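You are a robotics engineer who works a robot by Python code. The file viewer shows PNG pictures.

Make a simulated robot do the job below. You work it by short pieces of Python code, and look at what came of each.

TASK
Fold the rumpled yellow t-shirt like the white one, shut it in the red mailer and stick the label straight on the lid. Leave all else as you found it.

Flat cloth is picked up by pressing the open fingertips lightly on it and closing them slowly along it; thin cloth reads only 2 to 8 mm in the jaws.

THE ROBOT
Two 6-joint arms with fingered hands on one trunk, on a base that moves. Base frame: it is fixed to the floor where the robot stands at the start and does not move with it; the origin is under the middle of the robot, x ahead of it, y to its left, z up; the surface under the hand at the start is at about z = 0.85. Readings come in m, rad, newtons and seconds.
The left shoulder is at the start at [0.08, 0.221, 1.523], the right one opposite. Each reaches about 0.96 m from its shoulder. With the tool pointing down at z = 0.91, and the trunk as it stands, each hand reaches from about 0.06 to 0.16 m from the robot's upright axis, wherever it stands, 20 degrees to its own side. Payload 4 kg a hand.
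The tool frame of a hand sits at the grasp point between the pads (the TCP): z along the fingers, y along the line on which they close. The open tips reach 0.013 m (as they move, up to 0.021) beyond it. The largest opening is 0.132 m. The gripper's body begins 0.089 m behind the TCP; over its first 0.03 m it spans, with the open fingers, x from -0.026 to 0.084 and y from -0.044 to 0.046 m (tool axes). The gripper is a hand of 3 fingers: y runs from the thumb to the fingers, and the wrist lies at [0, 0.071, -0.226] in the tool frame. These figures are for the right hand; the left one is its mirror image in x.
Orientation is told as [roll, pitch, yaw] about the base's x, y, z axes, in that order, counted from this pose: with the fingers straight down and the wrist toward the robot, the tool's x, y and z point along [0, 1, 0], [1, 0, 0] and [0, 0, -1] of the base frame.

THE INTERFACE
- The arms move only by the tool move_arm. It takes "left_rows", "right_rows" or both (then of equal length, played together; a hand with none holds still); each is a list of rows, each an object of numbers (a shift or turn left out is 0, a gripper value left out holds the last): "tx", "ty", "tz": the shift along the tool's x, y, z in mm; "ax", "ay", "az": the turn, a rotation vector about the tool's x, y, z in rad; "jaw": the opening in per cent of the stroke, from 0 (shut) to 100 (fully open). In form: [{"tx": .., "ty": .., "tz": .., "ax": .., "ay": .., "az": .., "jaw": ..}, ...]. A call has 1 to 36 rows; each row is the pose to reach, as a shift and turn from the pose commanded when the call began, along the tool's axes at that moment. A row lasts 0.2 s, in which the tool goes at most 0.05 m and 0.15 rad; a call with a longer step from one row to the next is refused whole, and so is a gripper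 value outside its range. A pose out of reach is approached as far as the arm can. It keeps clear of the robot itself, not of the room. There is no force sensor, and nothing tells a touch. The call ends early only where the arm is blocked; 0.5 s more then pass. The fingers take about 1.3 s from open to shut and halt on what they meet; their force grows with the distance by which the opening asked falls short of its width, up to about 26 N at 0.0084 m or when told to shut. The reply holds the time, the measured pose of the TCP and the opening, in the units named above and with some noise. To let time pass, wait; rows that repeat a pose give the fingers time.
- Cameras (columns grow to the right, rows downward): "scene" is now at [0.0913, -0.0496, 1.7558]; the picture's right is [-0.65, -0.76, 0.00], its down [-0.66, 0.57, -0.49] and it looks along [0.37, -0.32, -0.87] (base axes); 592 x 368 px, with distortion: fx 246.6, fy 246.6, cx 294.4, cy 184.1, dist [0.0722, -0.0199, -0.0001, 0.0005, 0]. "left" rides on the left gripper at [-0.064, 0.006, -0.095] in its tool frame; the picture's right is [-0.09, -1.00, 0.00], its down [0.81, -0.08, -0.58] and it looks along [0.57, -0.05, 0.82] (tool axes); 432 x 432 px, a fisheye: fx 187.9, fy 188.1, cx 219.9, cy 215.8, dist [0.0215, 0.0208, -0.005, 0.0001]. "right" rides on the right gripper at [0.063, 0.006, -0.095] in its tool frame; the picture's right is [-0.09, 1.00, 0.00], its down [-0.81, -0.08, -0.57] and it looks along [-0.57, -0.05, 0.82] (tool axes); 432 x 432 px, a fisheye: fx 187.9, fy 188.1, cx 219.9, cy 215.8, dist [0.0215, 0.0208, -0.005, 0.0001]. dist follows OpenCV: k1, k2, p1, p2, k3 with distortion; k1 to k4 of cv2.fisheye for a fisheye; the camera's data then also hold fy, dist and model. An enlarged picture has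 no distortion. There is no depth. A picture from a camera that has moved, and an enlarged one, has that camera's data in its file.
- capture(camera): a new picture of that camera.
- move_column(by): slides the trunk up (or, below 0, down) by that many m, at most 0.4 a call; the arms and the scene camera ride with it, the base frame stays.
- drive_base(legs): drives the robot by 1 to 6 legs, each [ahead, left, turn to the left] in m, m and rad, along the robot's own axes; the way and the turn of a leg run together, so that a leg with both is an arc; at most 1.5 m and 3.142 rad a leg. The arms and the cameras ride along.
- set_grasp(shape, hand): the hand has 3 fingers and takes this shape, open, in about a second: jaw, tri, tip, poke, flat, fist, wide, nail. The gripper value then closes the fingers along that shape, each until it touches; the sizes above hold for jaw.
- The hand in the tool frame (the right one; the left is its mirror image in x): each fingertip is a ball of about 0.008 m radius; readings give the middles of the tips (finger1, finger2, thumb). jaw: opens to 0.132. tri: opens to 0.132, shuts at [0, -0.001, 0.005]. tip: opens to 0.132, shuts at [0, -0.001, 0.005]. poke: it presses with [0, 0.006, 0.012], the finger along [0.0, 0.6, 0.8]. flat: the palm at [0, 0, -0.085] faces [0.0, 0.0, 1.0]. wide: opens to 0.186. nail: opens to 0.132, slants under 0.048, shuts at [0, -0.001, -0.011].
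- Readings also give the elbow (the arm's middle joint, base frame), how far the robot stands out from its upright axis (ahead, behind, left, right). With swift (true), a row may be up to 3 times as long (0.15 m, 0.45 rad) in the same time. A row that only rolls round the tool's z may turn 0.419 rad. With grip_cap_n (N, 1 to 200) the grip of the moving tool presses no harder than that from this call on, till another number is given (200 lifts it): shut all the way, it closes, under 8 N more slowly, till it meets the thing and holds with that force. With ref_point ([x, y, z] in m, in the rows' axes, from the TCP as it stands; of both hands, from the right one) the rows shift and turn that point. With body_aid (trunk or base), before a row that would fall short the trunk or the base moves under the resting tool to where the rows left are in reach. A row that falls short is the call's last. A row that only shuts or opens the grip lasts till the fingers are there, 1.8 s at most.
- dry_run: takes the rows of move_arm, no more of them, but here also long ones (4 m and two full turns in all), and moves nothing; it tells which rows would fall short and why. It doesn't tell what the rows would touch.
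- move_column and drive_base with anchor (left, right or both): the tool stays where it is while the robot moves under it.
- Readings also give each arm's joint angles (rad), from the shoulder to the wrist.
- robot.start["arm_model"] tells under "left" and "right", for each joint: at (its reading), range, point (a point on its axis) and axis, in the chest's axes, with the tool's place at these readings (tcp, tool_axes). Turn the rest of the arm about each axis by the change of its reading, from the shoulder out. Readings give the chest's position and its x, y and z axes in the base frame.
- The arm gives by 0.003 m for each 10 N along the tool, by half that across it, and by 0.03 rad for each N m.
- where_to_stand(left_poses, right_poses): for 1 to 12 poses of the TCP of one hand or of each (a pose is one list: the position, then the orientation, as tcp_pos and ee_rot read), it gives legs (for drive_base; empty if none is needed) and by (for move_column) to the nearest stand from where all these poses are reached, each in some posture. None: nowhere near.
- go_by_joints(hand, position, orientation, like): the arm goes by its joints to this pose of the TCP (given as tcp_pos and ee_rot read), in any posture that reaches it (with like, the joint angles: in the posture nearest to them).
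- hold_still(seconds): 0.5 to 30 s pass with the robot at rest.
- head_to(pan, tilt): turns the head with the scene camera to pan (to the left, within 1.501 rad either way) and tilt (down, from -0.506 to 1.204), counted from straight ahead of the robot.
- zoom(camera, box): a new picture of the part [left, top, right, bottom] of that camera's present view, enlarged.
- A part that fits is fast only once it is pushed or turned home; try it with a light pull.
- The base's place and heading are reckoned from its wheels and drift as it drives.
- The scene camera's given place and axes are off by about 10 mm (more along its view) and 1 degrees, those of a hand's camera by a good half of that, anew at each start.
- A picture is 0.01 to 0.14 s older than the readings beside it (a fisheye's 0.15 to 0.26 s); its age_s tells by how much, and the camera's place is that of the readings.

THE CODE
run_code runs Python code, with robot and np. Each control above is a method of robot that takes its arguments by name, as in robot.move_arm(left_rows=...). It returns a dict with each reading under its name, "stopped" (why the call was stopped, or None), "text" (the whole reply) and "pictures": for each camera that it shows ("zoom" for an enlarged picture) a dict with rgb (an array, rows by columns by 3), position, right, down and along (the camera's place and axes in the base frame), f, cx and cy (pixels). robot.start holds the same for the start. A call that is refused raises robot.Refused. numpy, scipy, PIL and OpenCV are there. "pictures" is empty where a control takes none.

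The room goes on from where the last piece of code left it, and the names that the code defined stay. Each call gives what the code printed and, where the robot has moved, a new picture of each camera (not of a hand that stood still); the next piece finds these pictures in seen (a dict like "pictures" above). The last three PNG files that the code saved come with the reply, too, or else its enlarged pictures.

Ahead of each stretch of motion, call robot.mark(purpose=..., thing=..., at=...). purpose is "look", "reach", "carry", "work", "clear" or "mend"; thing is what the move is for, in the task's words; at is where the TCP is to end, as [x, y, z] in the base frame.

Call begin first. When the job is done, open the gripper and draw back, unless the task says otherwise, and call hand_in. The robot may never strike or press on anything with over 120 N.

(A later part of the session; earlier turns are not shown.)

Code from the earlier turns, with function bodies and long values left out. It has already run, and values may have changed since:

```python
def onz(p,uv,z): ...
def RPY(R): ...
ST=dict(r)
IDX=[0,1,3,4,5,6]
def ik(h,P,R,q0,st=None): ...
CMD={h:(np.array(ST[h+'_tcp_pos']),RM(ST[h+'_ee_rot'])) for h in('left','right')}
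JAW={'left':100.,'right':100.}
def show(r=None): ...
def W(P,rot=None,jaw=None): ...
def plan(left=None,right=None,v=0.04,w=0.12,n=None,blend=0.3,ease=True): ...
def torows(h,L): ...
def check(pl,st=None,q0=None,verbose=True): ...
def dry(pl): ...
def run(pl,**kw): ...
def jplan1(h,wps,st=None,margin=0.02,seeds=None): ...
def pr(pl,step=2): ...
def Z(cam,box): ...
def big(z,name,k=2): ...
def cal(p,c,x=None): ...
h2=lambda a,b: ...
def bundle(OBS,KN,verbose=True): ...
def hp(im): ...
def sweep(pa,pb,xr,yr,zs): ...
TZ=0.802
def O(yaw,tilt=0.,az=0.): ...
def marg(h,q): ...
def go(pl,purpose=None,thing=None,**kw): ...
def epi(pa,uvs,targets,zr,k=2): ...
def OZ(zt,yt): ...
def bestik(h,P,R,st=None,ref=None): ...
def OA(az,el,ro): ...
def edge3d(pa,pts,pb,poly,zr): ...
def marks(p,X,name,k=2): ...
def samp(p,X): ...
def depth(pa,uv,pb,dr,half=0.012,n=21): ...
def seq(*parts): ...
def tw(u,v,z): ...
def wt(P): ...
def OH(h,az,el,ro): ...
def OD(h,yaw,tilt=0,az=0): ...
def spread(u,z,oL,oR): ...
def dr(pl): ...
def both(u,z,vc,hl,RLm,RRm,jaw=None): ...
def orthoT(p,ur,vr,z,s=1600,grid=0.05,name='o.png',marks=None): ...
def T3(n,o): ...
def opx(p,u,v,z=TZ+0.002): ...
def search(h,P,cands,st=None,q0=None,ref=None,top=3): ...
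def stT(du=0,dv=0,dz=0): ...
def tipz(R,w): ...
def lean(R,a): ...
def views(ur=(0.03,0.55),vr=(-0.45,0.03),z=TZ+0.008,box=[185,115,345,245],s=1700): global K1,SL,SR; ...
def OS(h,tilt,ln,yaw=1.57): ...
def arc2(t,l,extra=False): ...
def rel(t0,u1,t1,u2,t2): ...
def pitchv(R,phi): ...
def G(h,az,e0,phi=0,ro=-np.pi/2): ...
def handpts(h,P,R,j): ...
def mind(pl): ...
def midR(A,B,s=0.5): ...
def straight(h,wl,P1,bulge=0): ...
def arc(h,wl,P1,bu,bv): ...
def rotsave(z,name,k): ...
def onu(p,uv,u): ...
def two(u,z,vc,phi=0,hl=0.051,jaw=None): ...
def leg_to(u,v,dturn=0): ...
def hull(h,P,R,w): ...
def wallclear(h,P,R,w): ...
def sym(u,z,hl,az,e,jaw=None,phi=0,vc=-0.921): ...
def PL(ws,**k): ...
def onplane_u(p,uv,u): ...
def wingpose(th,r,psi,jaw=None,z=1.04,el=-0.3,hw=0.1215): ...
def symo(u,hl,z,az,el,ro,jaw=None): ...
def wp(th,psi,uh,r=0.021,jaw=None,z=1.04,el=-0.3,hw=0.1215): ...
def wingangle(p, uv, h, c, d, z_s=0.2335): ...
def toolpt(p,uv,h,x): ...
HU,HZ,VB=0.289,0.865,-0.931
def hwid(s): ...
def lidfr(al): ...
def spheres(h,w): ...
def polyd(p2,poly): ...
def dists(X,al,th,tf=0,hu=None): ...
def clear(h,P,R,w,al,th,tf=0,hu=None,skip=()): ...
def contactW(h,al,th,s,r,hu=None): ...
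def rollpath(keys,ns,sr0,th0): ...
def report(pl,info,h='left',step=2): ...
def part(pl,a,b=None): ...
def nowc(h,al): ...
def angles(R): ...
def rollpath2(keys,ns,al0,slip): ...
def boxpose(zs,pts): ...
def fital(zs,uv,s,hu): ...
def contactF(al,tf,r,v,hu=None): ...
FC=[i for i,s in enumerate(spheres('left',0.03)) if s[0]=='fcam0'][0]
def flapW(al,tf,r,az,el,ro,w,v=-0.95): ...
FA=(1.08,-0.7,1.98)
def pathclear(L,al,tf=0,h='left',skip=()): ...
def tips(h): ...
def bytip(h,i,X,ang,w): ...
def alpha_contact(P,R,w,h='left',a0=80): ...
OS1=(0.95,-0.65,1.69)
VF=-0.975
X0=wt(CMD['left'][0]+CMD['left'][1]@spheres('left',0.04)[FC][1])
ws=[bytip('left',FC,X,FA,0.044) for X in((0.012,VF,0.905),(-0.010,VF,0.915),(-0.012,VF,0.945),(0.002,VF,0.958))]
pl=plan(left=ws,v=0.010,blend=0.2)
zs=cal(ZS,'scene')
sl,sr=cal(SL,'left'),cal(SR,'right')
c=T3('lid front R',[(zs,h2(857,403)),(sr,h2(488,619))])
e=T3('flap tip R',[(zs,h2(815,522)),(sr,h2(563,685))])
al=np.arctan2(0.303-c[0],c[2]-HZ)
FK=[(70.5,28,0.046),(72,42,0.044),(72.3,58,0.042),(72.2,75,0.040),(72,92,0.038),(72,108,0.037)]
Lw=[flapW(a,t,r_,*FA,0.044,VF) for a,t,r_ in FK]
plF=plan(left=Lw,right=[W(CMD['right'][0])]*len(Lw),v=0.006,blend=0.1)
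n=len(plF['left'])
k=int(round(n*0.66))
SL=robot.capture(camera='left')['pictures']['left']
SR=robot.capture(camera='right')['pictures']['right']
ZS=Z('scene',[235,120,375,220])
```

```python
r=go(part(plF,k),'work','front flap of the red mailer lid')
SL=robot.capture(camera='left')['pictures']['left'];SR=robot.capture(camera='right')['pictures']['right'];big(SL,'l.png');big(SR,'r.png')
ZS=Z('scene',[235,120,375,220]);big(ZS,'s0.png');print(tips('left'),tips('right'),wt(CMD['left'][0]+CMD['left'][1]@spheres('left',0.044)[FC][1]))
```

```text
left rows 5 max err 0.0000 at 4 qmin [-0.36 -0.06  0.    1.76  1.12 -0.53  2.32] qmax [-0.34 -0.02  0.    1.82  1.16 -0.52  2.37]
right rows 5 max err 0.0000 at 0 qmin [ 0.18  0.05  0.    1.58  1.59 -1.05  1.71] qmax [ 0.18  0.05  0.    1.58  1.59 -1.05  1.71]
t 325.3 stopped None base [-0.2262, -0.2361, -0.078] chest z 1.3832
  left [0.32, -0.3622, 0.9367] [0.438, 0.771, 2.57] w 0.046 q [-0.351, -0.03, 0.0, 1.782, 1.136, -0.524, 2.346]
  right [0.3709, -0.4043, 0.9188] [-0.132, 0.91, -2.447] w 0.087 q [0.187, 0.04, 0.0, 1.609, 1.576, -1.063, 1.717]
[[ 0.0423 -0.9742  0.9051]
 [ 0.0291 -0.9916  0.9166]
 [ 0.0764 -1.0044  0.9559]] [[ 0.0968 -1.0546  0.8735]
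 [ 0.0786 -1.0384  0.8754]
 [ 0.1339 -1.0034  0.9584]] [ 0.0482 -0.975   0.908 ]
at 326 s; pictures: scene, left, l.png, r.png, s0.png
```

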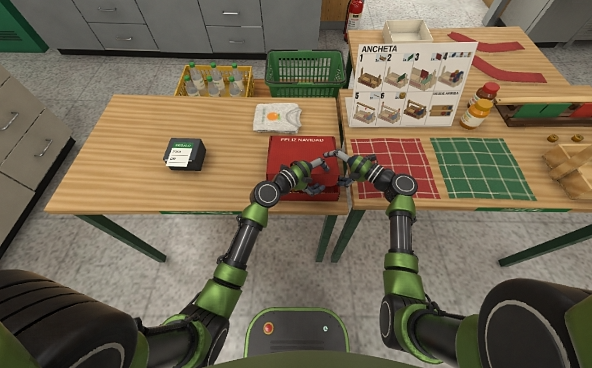

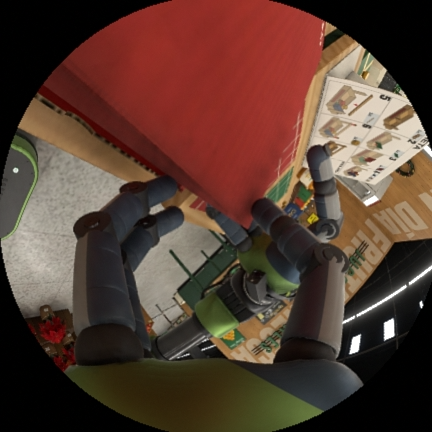

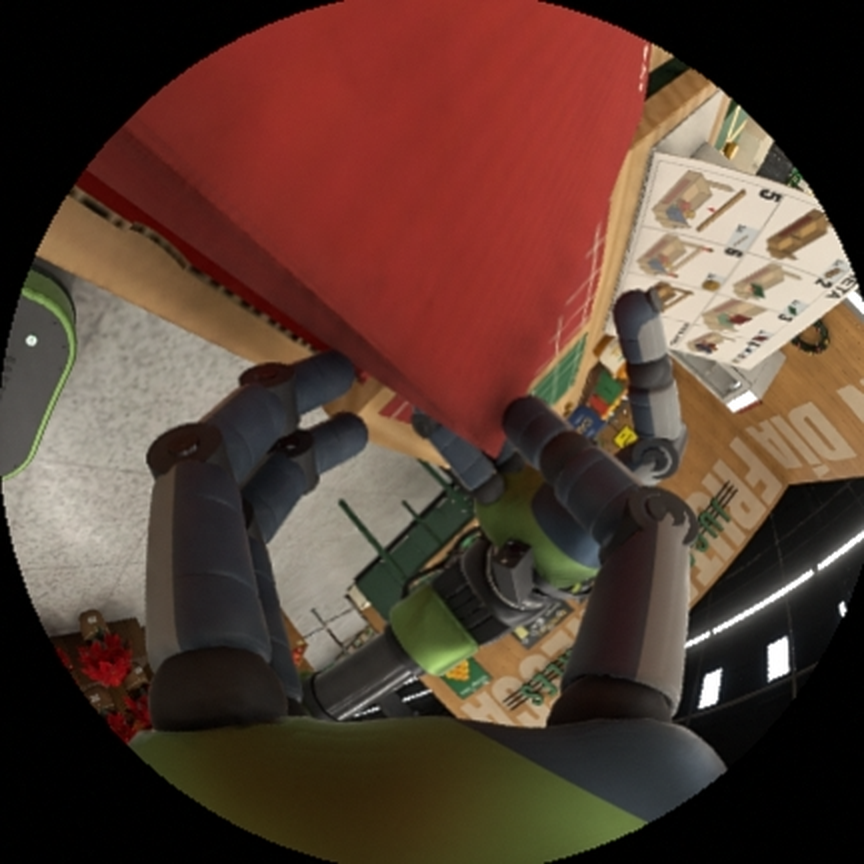

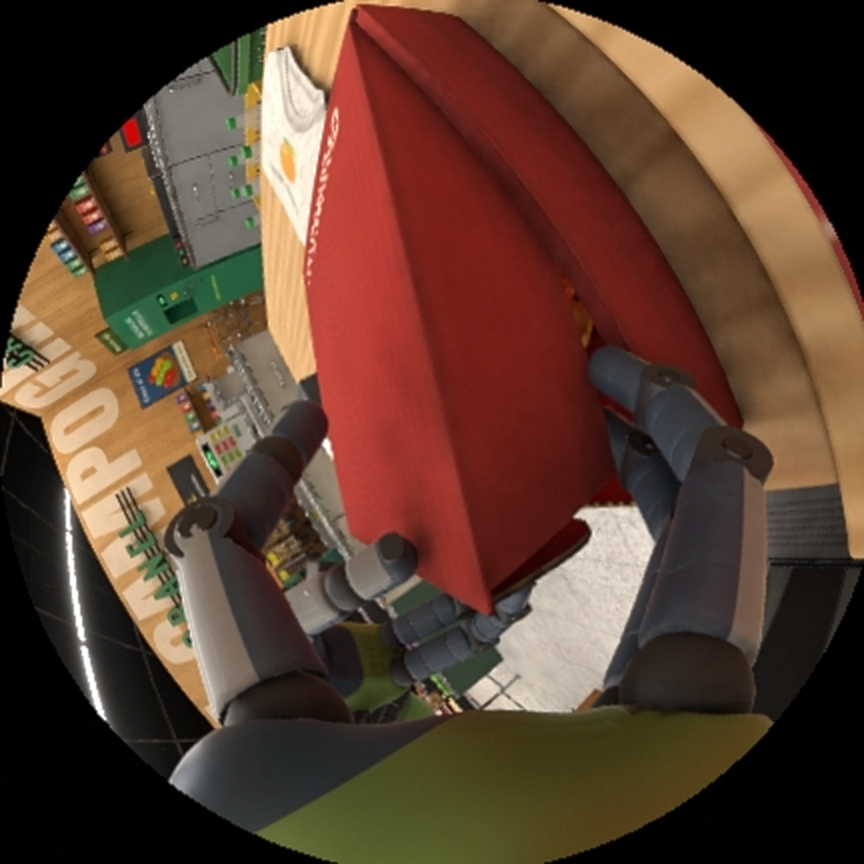

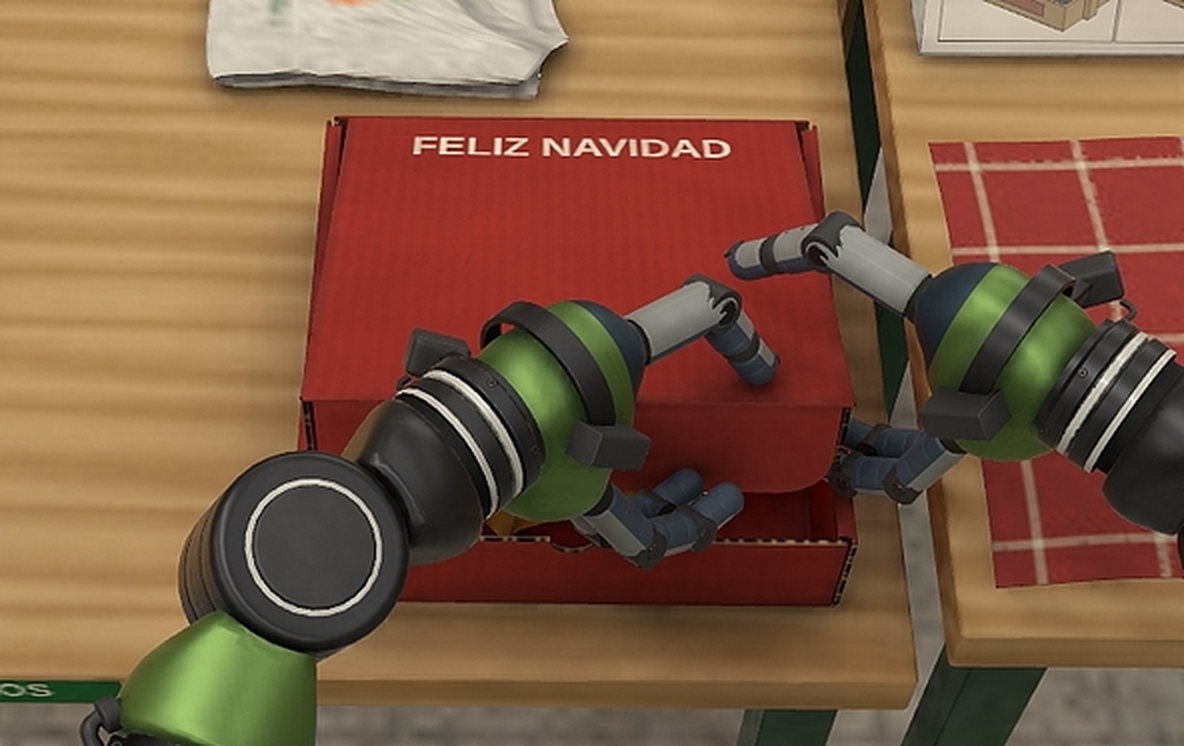

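```python
zs=cal(ZS,'scene');sl,sr=cal(SL,'left'),cal(SR,'right')
c=T3('lid front R',[(zs,h2(855,406)),(sr,h2(489,614)),(sl,h2(499,458))]);e=T3('flap tip R',[(zs,h2(800,491)),(sr,h2(585,526))])
o=boxpose(zs,(('NR top',(857,540),0.865),('NR bot',(838,605),TZ),('N mid top',(620,541),0.865),('FL top',(326,121),0.865),('FR top',(818,125),0.865),('hinge L',(340,116),0.866),('hinge R',(800,120),0.866)))
al=np.arctan2(0.305-c[0],c[2]-HZ);print(np.degrees(al),np.degrees(np.arctan2(c[2]-e[2],c[0]-e[0]))+90-np.degrees(al))
for z in(0.888,0.892,0.896): print(z,wt(np.ravel(onz(zs,h2(770,492),z))).round(4))
ZR=Z('right',[230,220,340,330]);big(ZR,'r.png');ZL=Z('left',[20,50,200,230]);big(ZL,'l.png')
```

```text
lid front R [ 0.0616 -1.0471  0.9479] [0.0015 0.0016 0.0007]
flap tip R [ 0.0509 -1.0283  0.893 ] [0.0015 0.0015]
NR top [ 0.0394 -1.0588  0.865 ]
NR bot [ 0.0381 -1.0584  0.802 ]
N mid top [ 0.0388 -0.9463  0.865 ]
FL top [ 0.3072 -0.7899  0.865 ]
FR top [ 0.3033 -1.0615  0.865 ]
hinge L [ 0.3099 -0.7976  0.866 ]
hinge R [ 0.3061 -1.0517  0.866 ]
71.19809400097122 97.76788777091781
0.888 [ 0.0521 -1.0159  0.888 ]
0.892 [ 0.0496 -1.0154  0.892 ]
0.896 [ 0.0472 -1.0148  0.896 ]
at 326 s; pictures: r.png, l.png
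```

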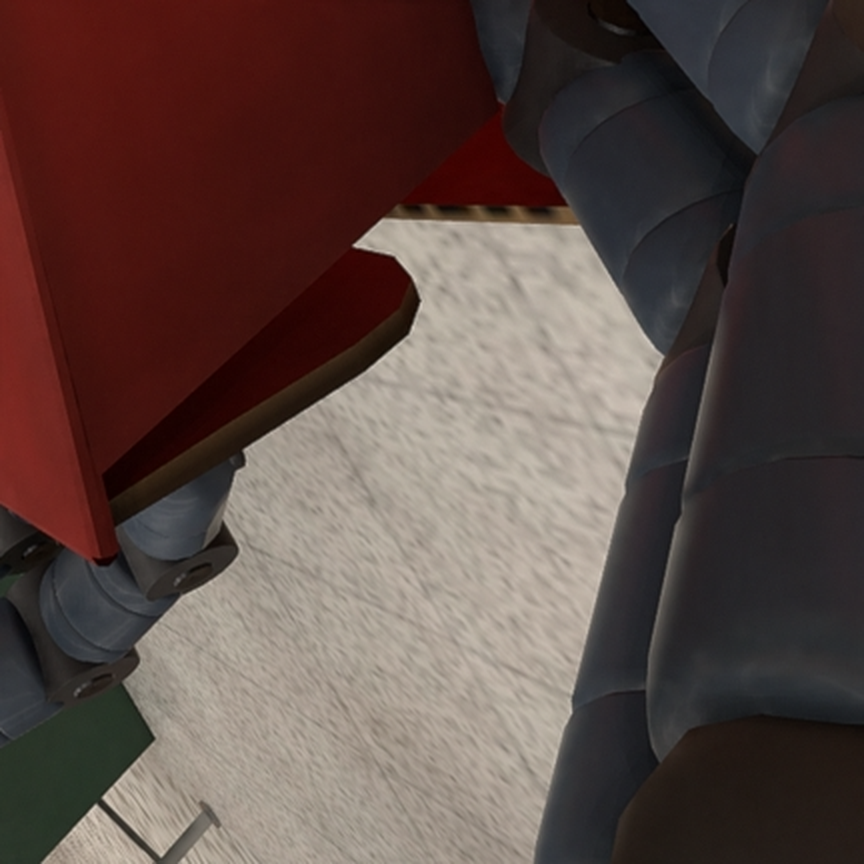

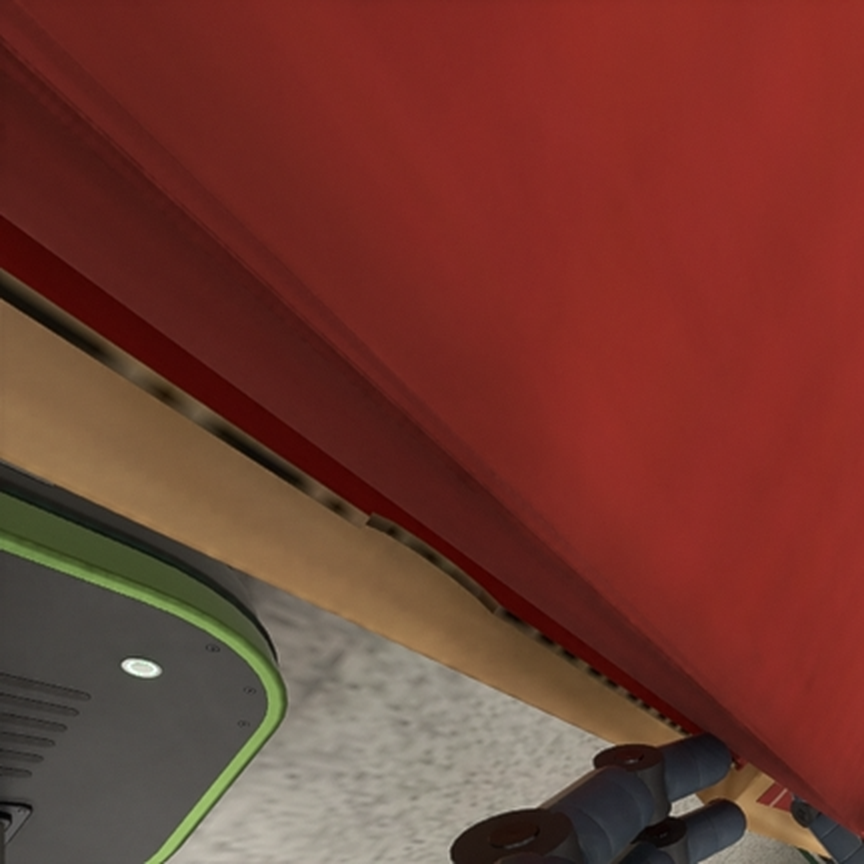

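```python
def sphd(a,b):
    A_=[(a[0]+a[1]@p,r_,n_) for n_,p,r_ in spheres('left',a[2]*0.00132)];B_=[(b[0]+b[1]@p,r_,n_) for n_,p,r_ in spheres('right',b[2]*0.00132)]
    return min((round(float(np.linalg.norm(x[0]-y[0])-x[1]-y[1]),4),x[2],y[2]) for x in A_ for y in B_)
HU=0.305;VB=-0.9235
XRc=wt(CMD['right'][0]+CMD['right'][1]@spheres('right',JAW['right']*0.00132)[FC][1]);print(XRc)
Lnow=(*CMD['left'],JAW['left'])
for ang,w in(((1.55,-0.42,1.72),0.088),((1.6,-0.45,1.8),0.088),((1.55,-0.35,1.75),0.088),((1.55,-0.45,1.72),0.075)):
    b=bytip('right',FC,XRc+[0,-0.0015,0],ang,w);q,e=ik('right',b[0],b[1],ST['right_joint angles'])
    S=np.array([wt(b[0]+b[1]@s[1])-[0,0,s[2]] for s in spheres('right',w)])
    print(ang,sphd(Lnow,b),round(e,3),q[IDX].round(2),'fin',(wt(b[0]+b[1]@spheres('right',w)[0][1])-[0,VB,0]).round(4),'low over next table',S[S[:,1]<-1.095,2].min().round(3),clear('right',b[0],b[1],w,np.radians(71.2),1.54,1.7,skip=[('fcam0','box')])[:3])
```

```text
[ 0.096  -1.052   0.8685]
(1.55, -0.42, 1.72) (0.0094, 'th', 'th0') 0.0 [ 0.28  0.44  0.9   1.81 -1.78  1.53] fin [ 0.0723 -0.1281  0.8718] low over next table 0.868 [(-0.0038, 'fcam', 'box'), (-0.0012, 'fin0', 'box'), (-0.0011, 'fin', 'box')]
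(1.6, -0.45, 1.8) (0.0138, 'th', 'th0') 0.0 [ 0.27  0.46  0.88  1.77 -1.76  1.6 ] fin [ 0.0726 -0.1283  0.8734] low over next table 0.87 [(-0.0036, 'fcam', 'box'), (0.0004, 'fin0', 'box'), (0.0008, 'fin', 'box')]
(1.55, -0.35, 1.75) (0.0158, 'th', 'th0') 0.0 [ 0.29  0.47  0.81  1.86 -1.8   1.52] fin [ 0.0724 -0.128   0.8725] low over next table 0.865 [(-0.0043, 'fcam', 'box'), (-0.0009, 'fin', 'box'), (-0.0005, 'fin0', 'box')]
(1.55, -0.45, 1.72) (0.0075, 'th0', 'th0') 0.0 [ 0.28  0.44  0.91  1.78 -1.77  1.53] fin [ 0.0723 -0.128   0.8717] low over next table 0.867 [(-0.0039, 'fcam', 'box'), (-0.0013, 'fin', 'box'), (-0.0013, 'fin0', 'box')]
at 326 s; pictures: none, as the robot has not moved
```

```python
OS2=(1.62,-0.42,1.8)
ws=[bytip('right',FC,XRc+np.array([0,-0.0015,0])*s,tuple(np.array(OS1)*(1-s)+np.array(OS2)*s),0.088) for s in(0.25,0.5,0.75,1)]
plP=plan(right=ws,v=0.012,w=0.09,blend=0.05)
print(min(sphd(Lnow,b) for b in plP['right']))
r=go(plP,'work','red mailer')
SL=robot.capture(camera='left')['pictures']['left'];SR=robot.capture(camera='right')['pictures']['right'];big(SL,'l.png');big(SR,'r.png')
ZS=Z('scene',[235,120,375,220]);big(ZS,'s0.png');print(tips('left'),tips('right'))
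```

```text
(0.014, 'th', 'th0')
right rows 10 max err 0.0000 at 7 qmin [ 0.19  0.06  0.    0.81  1.6  -1.79  1.57] qmax [ 0.27  0.5   0.    1.56  1.79 -1.08  1.71]
t 328.2 stopped None base [-0.2261, -0.2362, -0.078] chest z 1.3842
  left [0.3199, -0.3628, 0.9359] [0.44, 0.774, 2.574] w 0.0442 q [-0.351, -0.031, 0.0, 1.782, 1.147, -0.52, 2.337]
  right [0.3571, -0.4146, 0.9243] [-0.443, 1.096, -2.096] w 0.0869 q [0.278, 0.466, 0.0, 0.887, 1.791, -1.792, 1.602]
[[ 0.0449 -0.976   0.9084]
 [ 0.029  -0.9923  0.9158]
 [ 0.075  -1.0042  0.9549]] [[ 0.0964 -1.0569  0.8734]
 [ 0.0726 -1.0548  0.8783]
 [ 0.1065 -1.0142  0.9698]]
at 328 s; pictures: scene, right, l.png, r.png, s0.png
```

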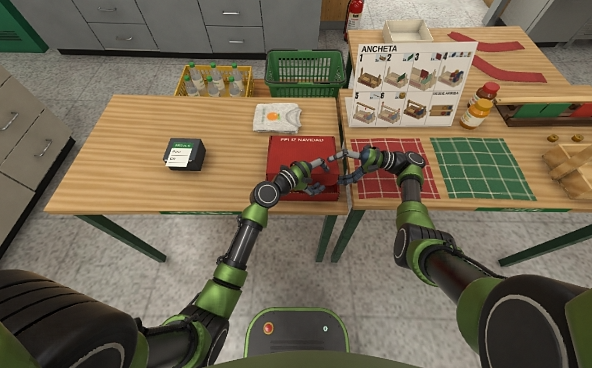

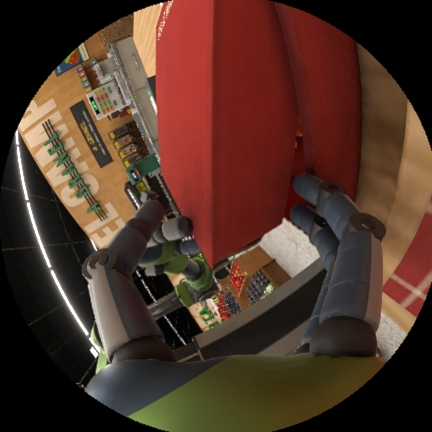

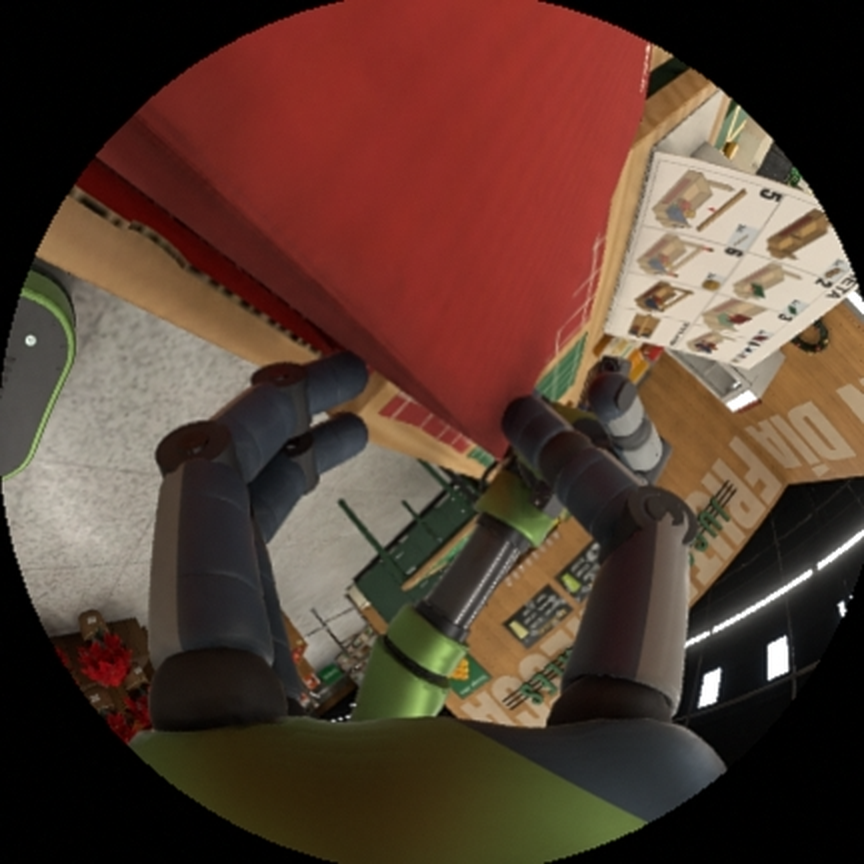

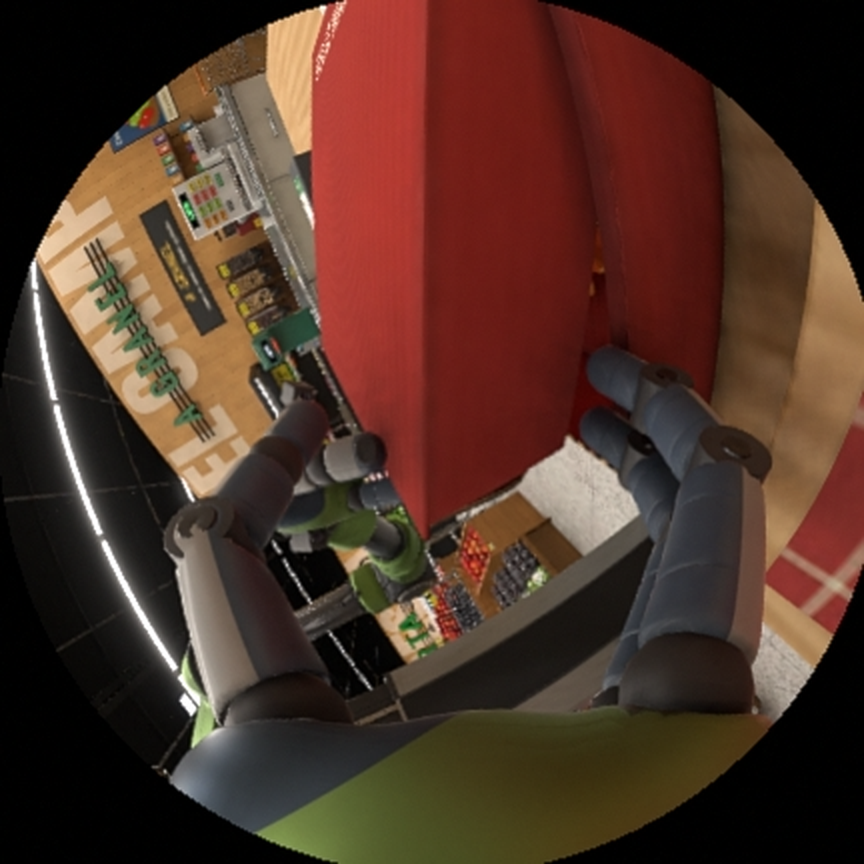

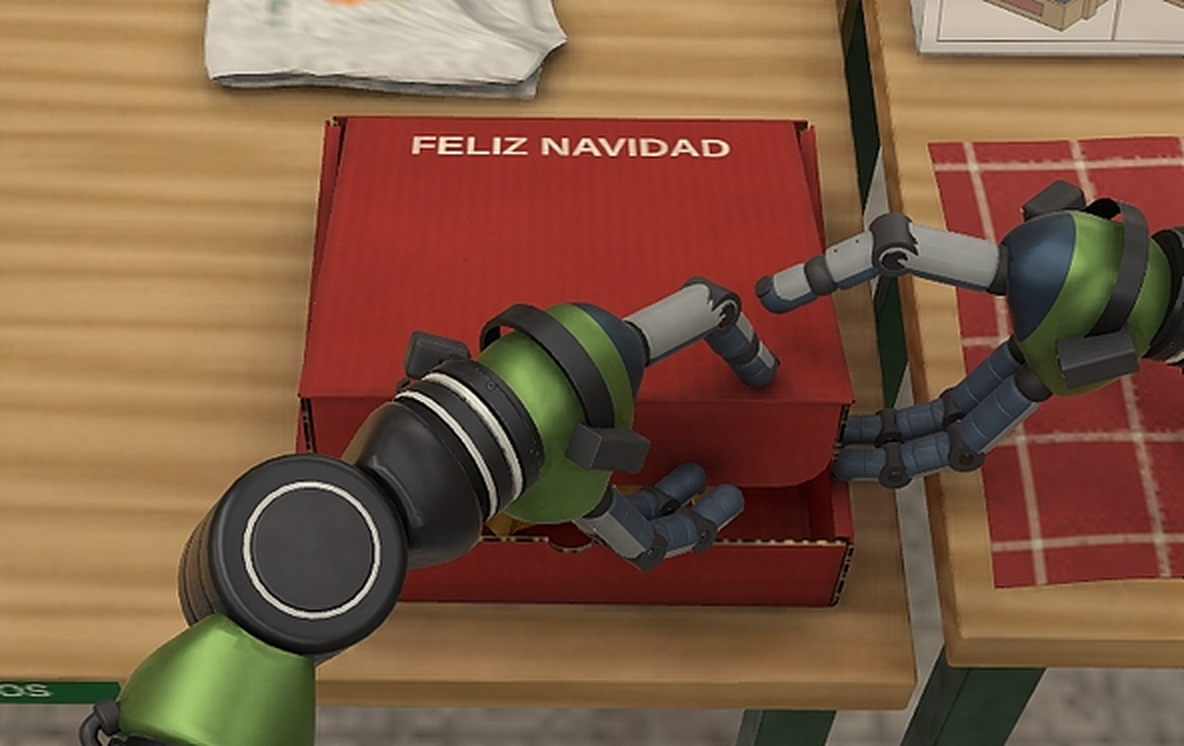

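```python
import inspect
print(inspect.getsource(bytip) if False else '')
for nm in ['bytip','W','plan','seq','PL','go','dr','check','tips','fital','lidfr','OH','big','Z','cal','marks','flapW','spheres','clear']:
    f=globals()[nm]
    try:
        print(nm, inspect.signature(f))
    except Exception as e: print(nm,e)
show()
print(tips('left')); print(tips('right'))
zs=Z('scene',[235,120,375,220])
pl_=robot.capture(camera='left')
pr_=robot.capture(camera='right')
from PIL import Image
Image.fromarray(zs['rgb']).save('zs.png')
Image.fromarray(pl_['pictures']['left']['rgb']).resize((864,864),Image.BICUBIC).save('l.png')
Image.fromarray(pr_['pictures']['right']['rgb']).resize((864,864),Image.BICUBIC).save('r.png')
```

```text
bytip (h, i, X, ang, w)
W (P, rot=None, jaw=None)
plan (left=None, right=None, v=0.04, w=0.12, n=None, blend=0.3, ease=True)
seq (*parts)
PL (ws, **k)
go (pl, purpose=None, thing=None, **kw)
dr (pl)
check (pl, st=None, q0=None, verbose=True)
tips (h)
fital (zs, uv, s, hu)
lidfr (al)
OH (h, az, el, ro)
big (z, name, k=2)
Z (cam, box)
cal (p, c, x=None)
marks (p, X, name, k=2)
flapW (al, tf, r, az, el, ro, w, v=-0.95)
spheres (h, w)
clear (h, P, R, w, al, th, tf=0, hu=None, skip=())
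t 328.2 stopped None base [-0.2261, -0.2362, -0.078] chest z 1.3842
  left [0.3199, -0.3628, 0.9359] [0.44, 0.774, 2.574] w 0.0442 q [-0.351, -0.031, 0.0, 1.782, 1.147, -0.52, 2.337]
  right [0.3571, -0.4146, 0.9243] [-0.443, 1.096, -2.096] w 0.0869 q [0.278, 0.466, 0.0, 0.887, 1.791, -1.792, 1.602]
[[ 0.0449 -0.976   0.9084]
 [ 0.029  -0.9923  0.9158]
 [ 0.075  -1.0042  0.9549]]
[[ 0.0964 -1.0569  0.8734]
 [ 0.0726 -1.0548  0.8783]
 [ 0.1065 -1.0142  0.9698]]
at 328 s; pictures: zs.png, l.png, r.png
```

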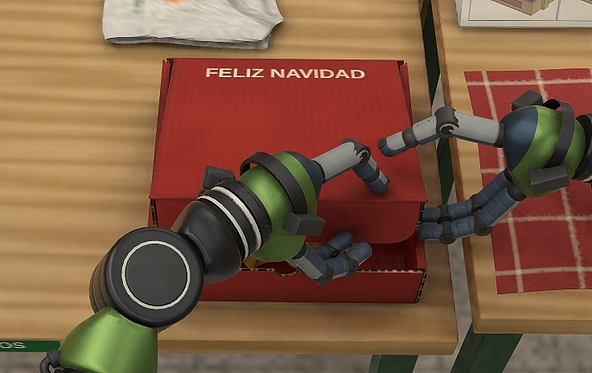

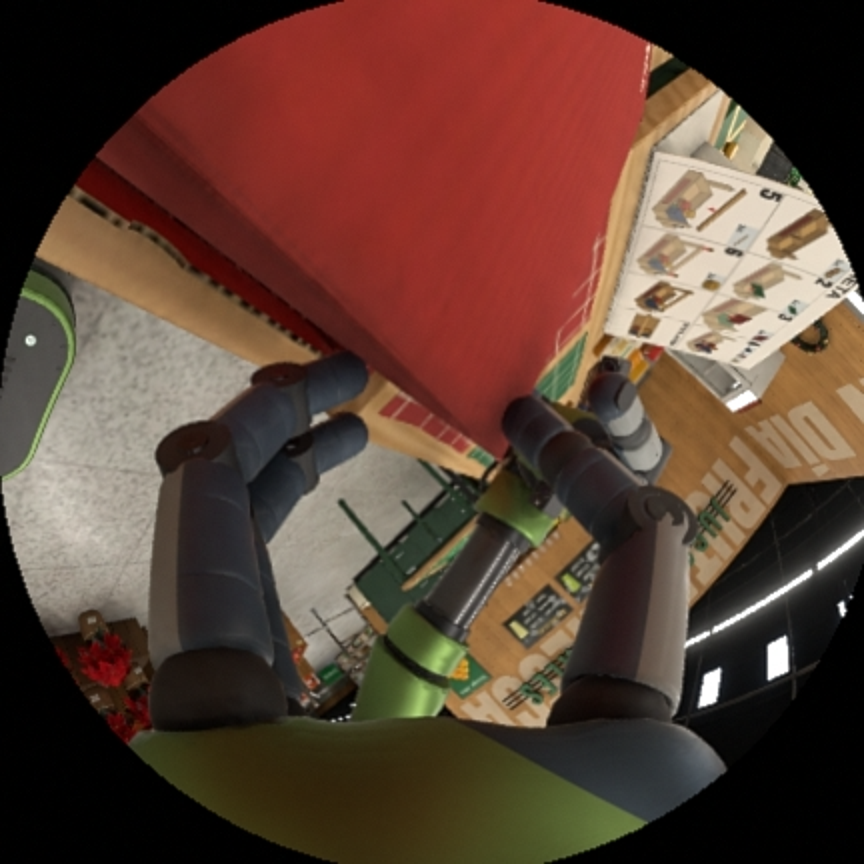

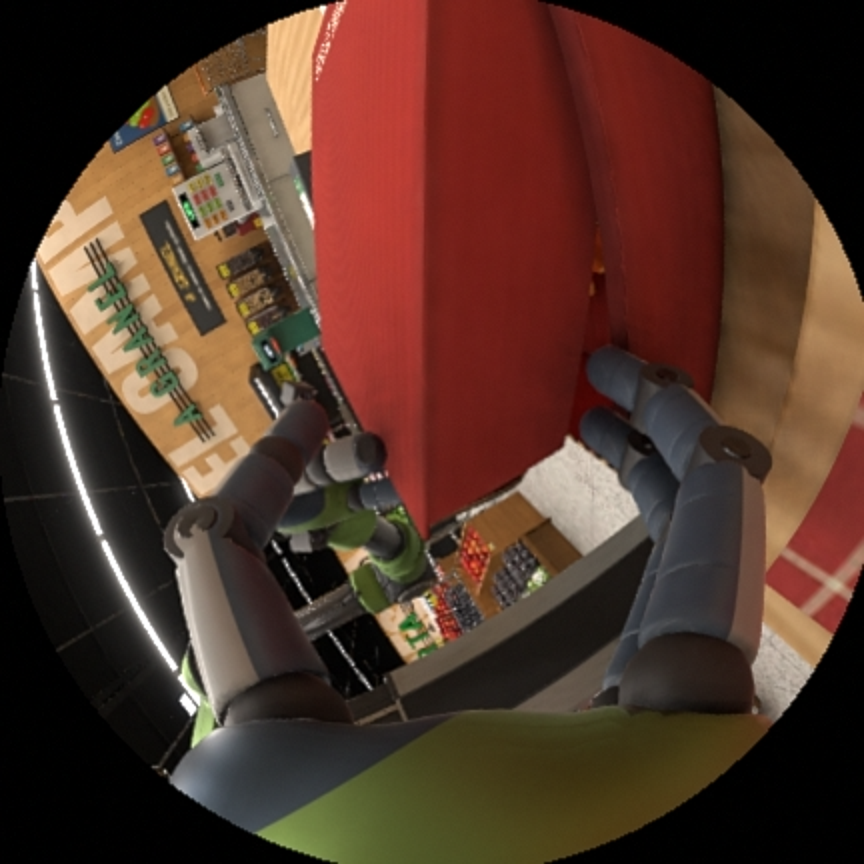

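```python
print(FA,FC,HU,HZ,VB)
x=bytip('left',FC,np.array([0.048,-0.975,0.908]),FA,0.044); print(x)
print(CMD['left'],JAW)
S=spheres('left',0.044); print(type(S), len(S), S[0] if not isinstance(S,tuple) else [np.shape(s) for s in S])
print(W(x[0],x[1],30))
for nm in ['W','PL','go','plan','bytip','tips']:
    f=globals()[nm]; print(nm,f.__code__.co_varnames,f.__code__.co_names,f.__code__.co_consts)
```

```text
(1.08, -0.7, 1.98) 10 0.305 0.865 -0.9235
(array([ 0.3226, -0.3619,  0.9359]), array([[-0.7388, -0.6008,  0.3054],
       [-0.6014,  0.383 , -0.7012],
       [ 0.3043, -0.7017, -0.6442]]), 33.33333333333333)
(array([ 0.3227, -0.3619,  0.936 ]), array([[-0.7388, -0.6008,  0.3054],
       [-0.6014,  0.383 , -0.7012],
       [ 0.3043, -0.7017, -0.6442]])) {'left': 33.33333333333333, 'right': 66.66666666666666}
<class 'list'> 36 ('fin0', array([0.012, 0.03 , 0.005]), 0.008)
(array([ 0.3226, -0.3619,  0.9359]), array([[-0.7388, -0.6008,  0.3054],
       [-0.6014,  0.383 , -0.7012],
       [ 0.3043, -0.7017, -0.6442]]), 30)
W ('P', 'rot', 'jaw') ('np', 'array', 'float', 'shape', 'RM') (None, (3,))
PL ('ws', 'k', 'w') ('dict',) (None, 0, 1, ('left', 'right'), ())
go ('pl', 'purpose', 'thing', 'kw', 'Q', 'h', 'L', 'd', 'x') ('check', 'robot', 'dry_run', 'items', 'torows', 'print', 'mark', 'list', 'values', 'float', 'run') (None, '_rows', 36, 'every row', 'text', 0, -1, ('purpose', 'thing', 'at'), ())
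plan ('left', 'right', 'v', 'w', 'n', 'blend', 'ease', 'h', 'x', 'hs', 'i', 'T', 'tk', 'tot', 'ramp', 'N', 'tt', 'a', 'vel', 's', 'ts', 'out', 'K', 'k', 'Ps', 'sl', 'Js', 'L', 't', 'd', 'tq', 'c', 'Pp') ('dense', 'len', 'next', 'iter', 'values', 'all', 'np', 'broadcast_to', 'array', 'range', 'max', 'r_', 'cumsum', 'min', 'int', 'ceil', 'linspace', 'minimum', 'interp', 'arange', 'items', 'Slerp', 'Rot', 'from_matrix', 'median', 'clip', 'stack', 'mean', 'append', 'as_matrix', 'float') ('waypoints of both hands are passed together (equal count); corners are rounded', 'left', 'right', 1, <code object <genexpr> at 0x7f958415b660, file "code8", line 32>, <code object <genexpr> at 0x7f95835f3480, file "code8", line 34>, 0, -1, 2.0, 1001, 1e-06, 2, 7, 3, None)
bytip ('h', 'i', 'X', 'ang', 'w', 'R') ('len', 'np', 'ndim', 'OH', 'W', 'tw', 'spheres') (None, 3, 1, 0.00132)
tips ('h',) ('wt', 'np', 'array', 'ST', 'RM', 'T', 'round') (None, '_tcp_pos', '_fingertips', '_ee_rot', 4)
at 328 s; pictures: none, as the robot has not moved
```

```python
def thumb_at(wp,w,h='left',i=20):
    return wt(wp[0]+wp[1]@spheres(h,w)[i][1])
for zf,w in [(0.908,0.044),(0.895,0.037),(0.885,0.031),(0.877,0.026)]:
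    wp=bytip('left',FC,np.array([0.048,-0.975,zf]),FA,w)
    t=thumb_at(wp,w); f0=thumb_at(wp,w,i=0)
    # lid angle where lid top touches thumb
    als=np.radians(np.linspace(65,92,541))
    d=(t[0]-HU)*np.cos(als)*1+(t[2]-HZ)*np.sin(als)   # normal (cos, sin) up/back
    al=np.degrees(als[np.argmin(abs(d-0.0095))])
    a=np.radians(al)
    print(zf,w,np.round(t,4),np.round(f0,4),'alpha',al,'crease',round(HU-0.259*np.sin(a),4),round(HZ+0.259*np.cos(a),4),'edge z',round(HZ+0.259*np.cos(a)-0.056,4))
ws=[bytip('left',FC,np.array([0.048,-0.975,zf]),FA,w) for zf,w in [(0.895,0.037),(0.878,0.027)]]
pl=plan(left=ws,v=0.005)
print(len(pl['left'])); print(dr(pl)); check(pl)
```

```text
0.908 0.044 [ 0.0775 -1.0029  0.9538] [ 0.0315 -0.9908  0.9153] alpha 70.9 crease 0.0603 0.9497 edge z 0.8937
0.895 0.037 [ 0.0731 -1.0006  0.9358] [ 0.0315 -0.9908  0.9023] alpha 75.25 crease 0.0545 0.9309 edge z 0.8749
0.885 0.031 [ 0.0693 -0.9986  0.9216] [ 0.0315 -0.9908  0.8923] alpha 78.75 crease 0.051 0.9155 edge z 0.8595
0.877 0.026 [ 0.0662 -0.9969  0.9101] [ 0.0315 -0.9908  0.8843] alpha 81.55 crease 0.0488 0.9031 edge z 0.8471
10
every row is in reach
left 
left rows 10 max err 0.0000 at 7 qmin [-0.35 -0.04  0.    1.68  1.17 -0.52  2.12] qmax [-0.34 -0.02  0.    1.76  1.34 -0.49  2.32]
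at 328 s; pictures: scene
```

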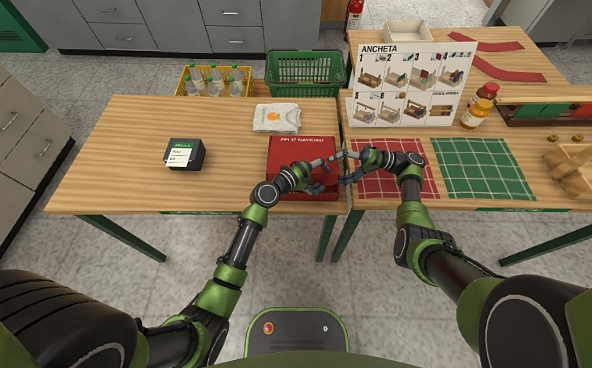

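```python
ws=[bytip('left',FC,np.array([0.048,-0.975,zf]),FA,w) for zf,w in zip(np.linspace(0.908,0.880,6)[1:],np.linspace(0.044,0.028,6)[1:])]
pl={'left':ws}
go(pl,'work','red mailer lid')
show(); print(tips('left')); print(tips('right'))
zs=Z('scene',[235,120,375,220]); big(zs,'zs.png')
```

```text
left rows 5 max err 0.0000 at 4 qmin [-0.35 -0.04  0.    1.69  1.19 -0.51  2.13] qmax [-0.34 -0.02  0.    1.75  1.33 -0.49  2.29]
t 329.8 stopped None base [-0.2262, -0.2362, -0.078] chest z 1.3839
  left [0.3149, -0.3606, 0.9033] [0.442, 0.775, 2.573] w 0.04 q [-0.349, -0.049, 0.0, 1.703, 1.318, -0.49, 2.143]
  right [0.3571, -0.4148, 0.9244] [-0.447, 1.096, -2.1] w 0.0871 q [0.276, 0.469, 0.0, 0.881, 1.789, -1.794, 1.602]
t 329.8 stopped None base [-0.2262, -0.2362, -0.078] chest z 1.3839
  left [0.3149, -0.3606, 0.9033] [0.442, 0.775, 2.573] w 0.04 q [-0.349, -0.049, 0.0, 1.703, 1.318, -0.49, 2.143]
  right [0.3571, -0.4148, 0.9244] [-0.447, 1.096, -2.1] w 0.0871 q [0.276, 0.469, 0.0, 0.881, 1.789, -1.794, 1.602]
[[ 0.0398 -0.9743  0.8758]
 [ 0.0271 -0.9918  0.8873]
 [ 0.0673 -1.0002  0.9211]]
[[ 0.0963 -1.057   0.8735]
 [ 0.0725 -1.055   0.8784]
 [ 0.1066 -1.0144  0.9699]]
at 330 s; pictures: scene, left, zs.png
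```

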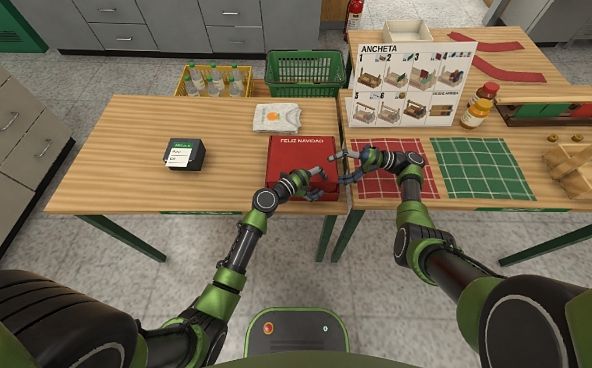

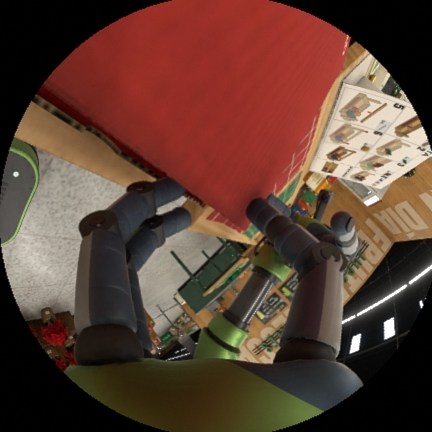

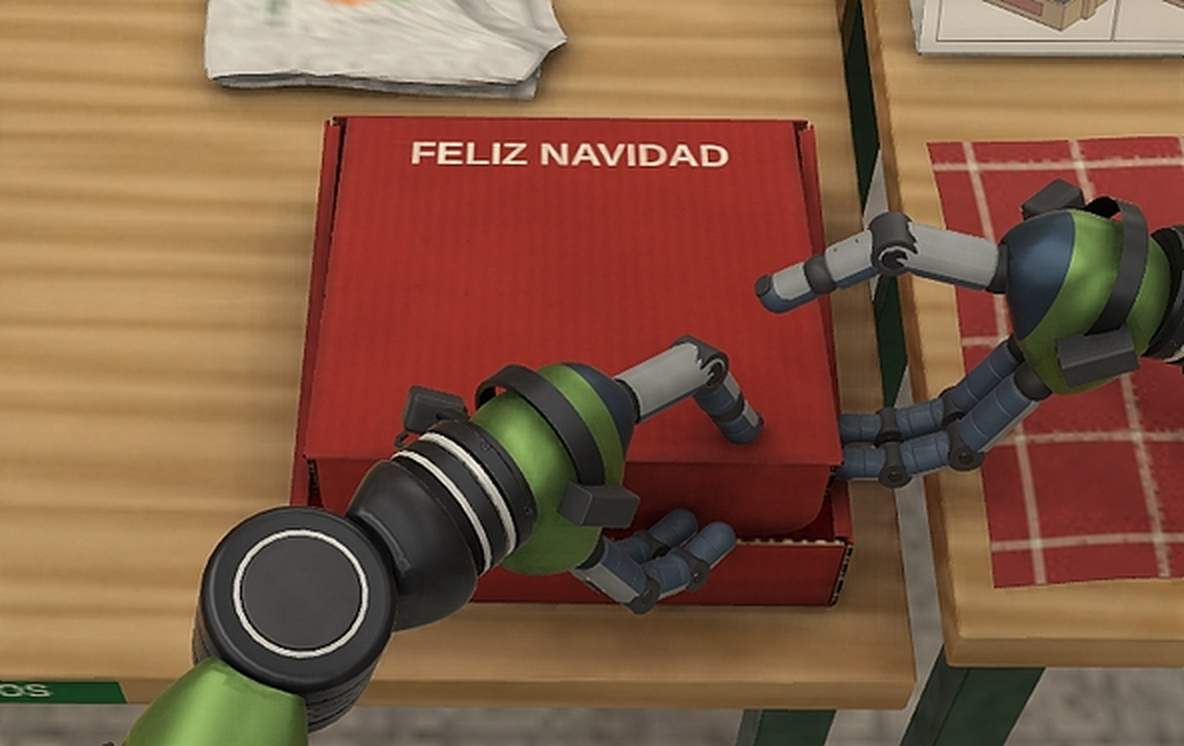

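```python
z1=Z('scene',[300,170,350,205]); big(z1,'z1.png')
z2=Z('left',[10,80,230,240]); big(z2,'z2.png',2)
z3=Z('right',[220,100,380,260]); big(z3,'z3.png',2)
print(z1['rgb'].shape,z2['rgb'].shape,z3['rgb'].shape)
```

```text
(373, 592, 3) (432, 432, 3) (432, 432, 3)
at 330 s; pictures: z1.png, z2.png, z3.png
```

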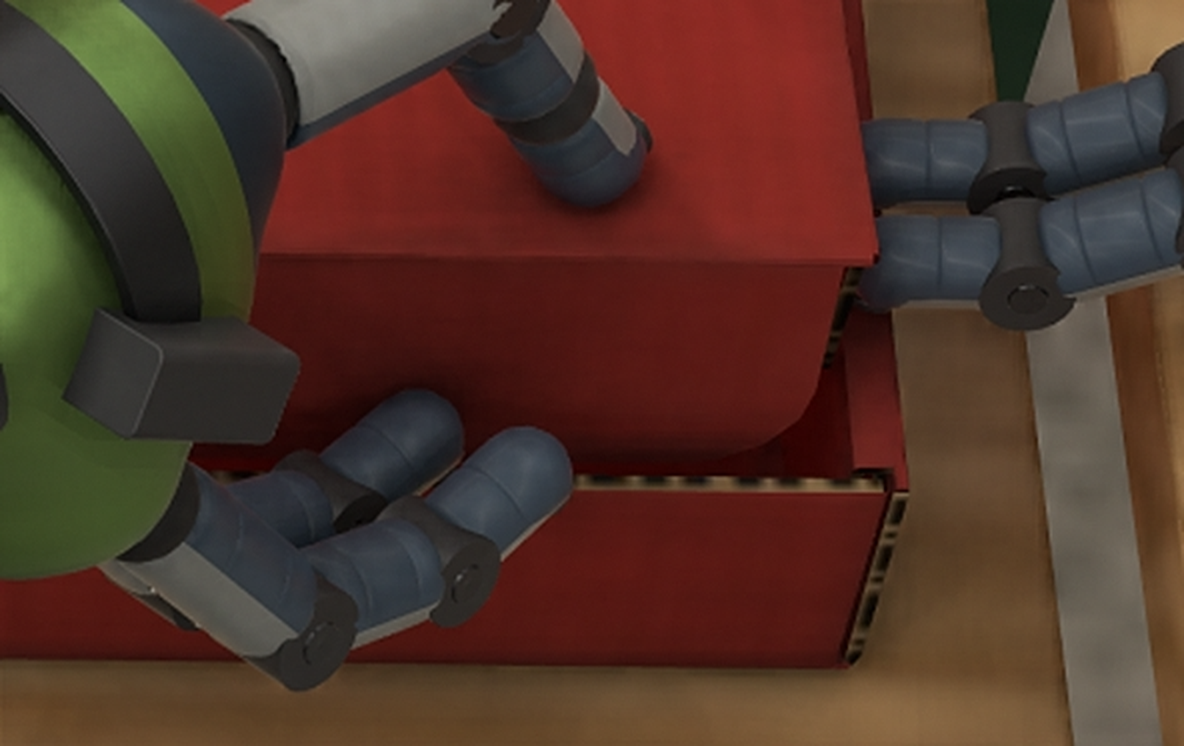

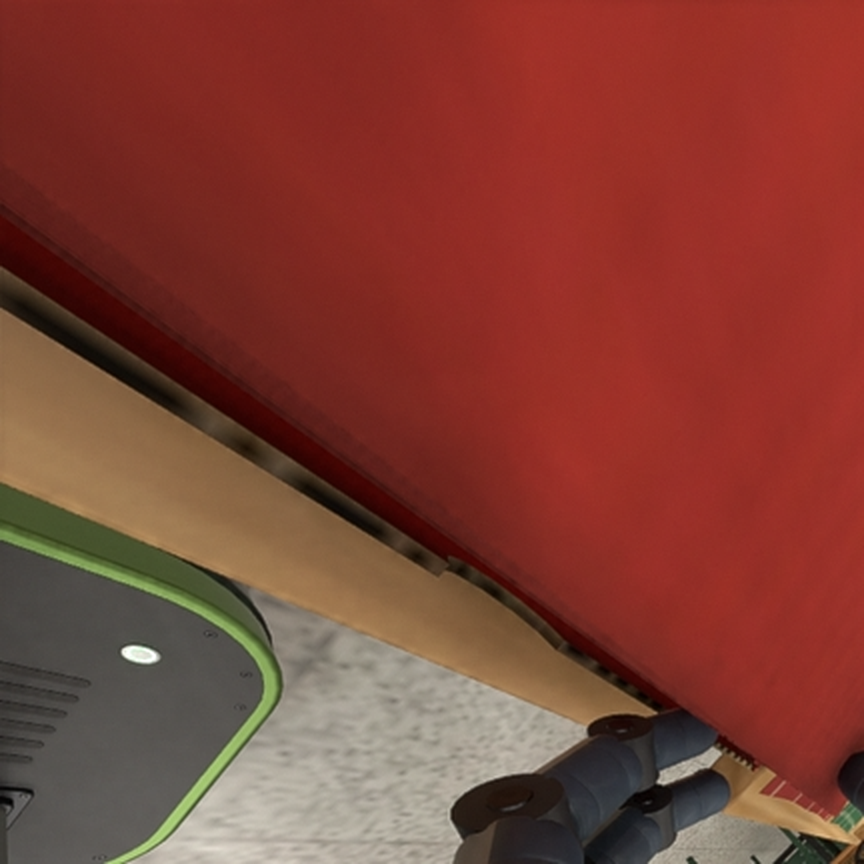

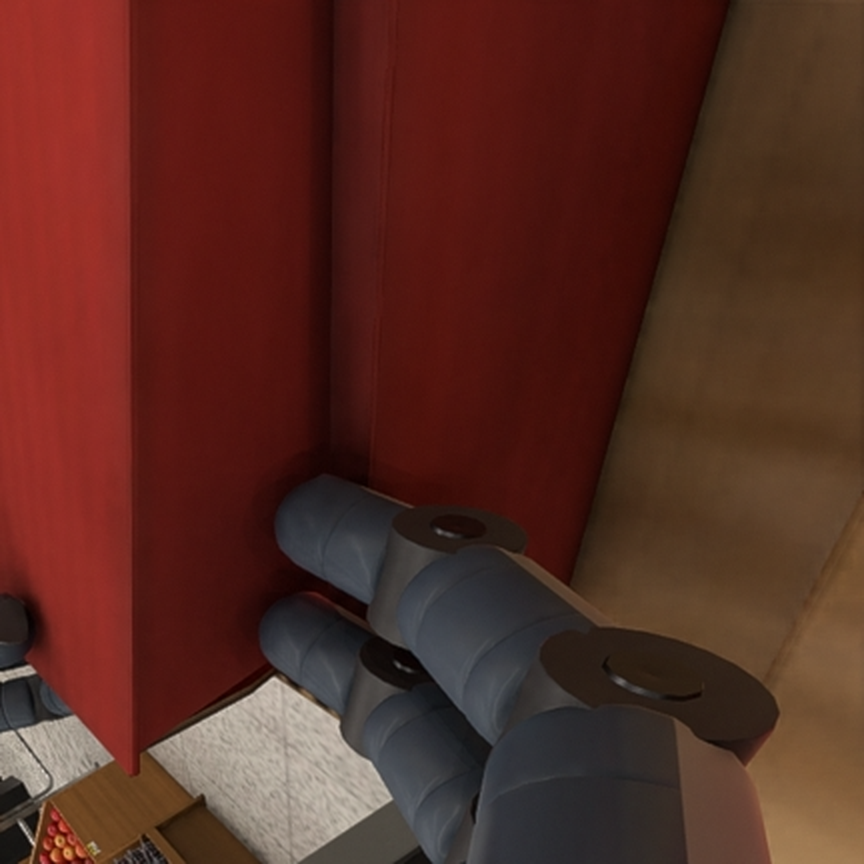

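```python
print(wt(CMD['left'][0]), wt(np.array(ST['left_tcp_pos'])))
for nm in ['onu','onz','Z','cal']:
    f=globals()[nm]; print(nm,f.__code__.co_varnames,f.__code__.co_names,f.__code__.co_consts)
print('wall top', wt(onz(z1,(650/2,483/2),0.865)), wt(onz(z1,(870/2,485/2),0.865)))
print('wall bottom', wt(onz(z1,(650/2,664/2),0.802)))
for u in (0.043,0.047,0.051): print('flap edge',u, onu(z1,(650/2,458/2),u))
print('crease',fital(z1,(650/2,260/2),0.259,HU))
print(marks(z1,[tw(t) for t in tips('left')],'m.png'))
```

```text
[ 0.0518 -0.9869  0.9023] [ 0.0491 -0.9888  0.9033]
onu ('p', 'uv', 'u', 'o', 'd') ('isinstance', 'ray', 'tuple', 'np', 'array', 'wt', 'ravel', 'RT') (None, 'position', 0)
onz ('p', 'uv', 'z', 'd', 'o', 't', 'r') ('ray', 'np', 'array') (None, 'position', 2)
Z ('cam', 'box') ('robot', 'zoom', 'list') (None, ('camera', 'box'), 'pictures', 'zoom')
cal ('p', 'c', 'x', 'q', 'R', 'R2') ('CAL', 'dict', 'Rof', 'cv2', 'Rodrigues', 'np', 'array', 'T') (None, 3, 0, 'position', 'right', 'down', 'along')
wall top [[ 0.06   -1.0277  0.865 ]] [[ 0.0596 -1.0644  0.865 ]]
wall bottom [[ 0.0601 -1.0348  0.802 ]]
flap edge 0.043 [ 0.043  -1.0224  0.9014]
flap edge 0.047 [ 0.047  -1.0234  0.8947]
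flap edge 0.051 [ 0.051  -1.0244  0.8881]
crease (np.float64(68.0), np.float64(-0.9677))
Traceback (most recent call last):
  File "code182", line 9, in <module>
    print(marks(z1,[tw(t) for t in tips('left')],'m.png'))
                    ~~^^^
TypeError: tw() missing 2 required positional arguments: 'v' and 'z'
at 330 s; pictures: none, as the robot has not moved
```

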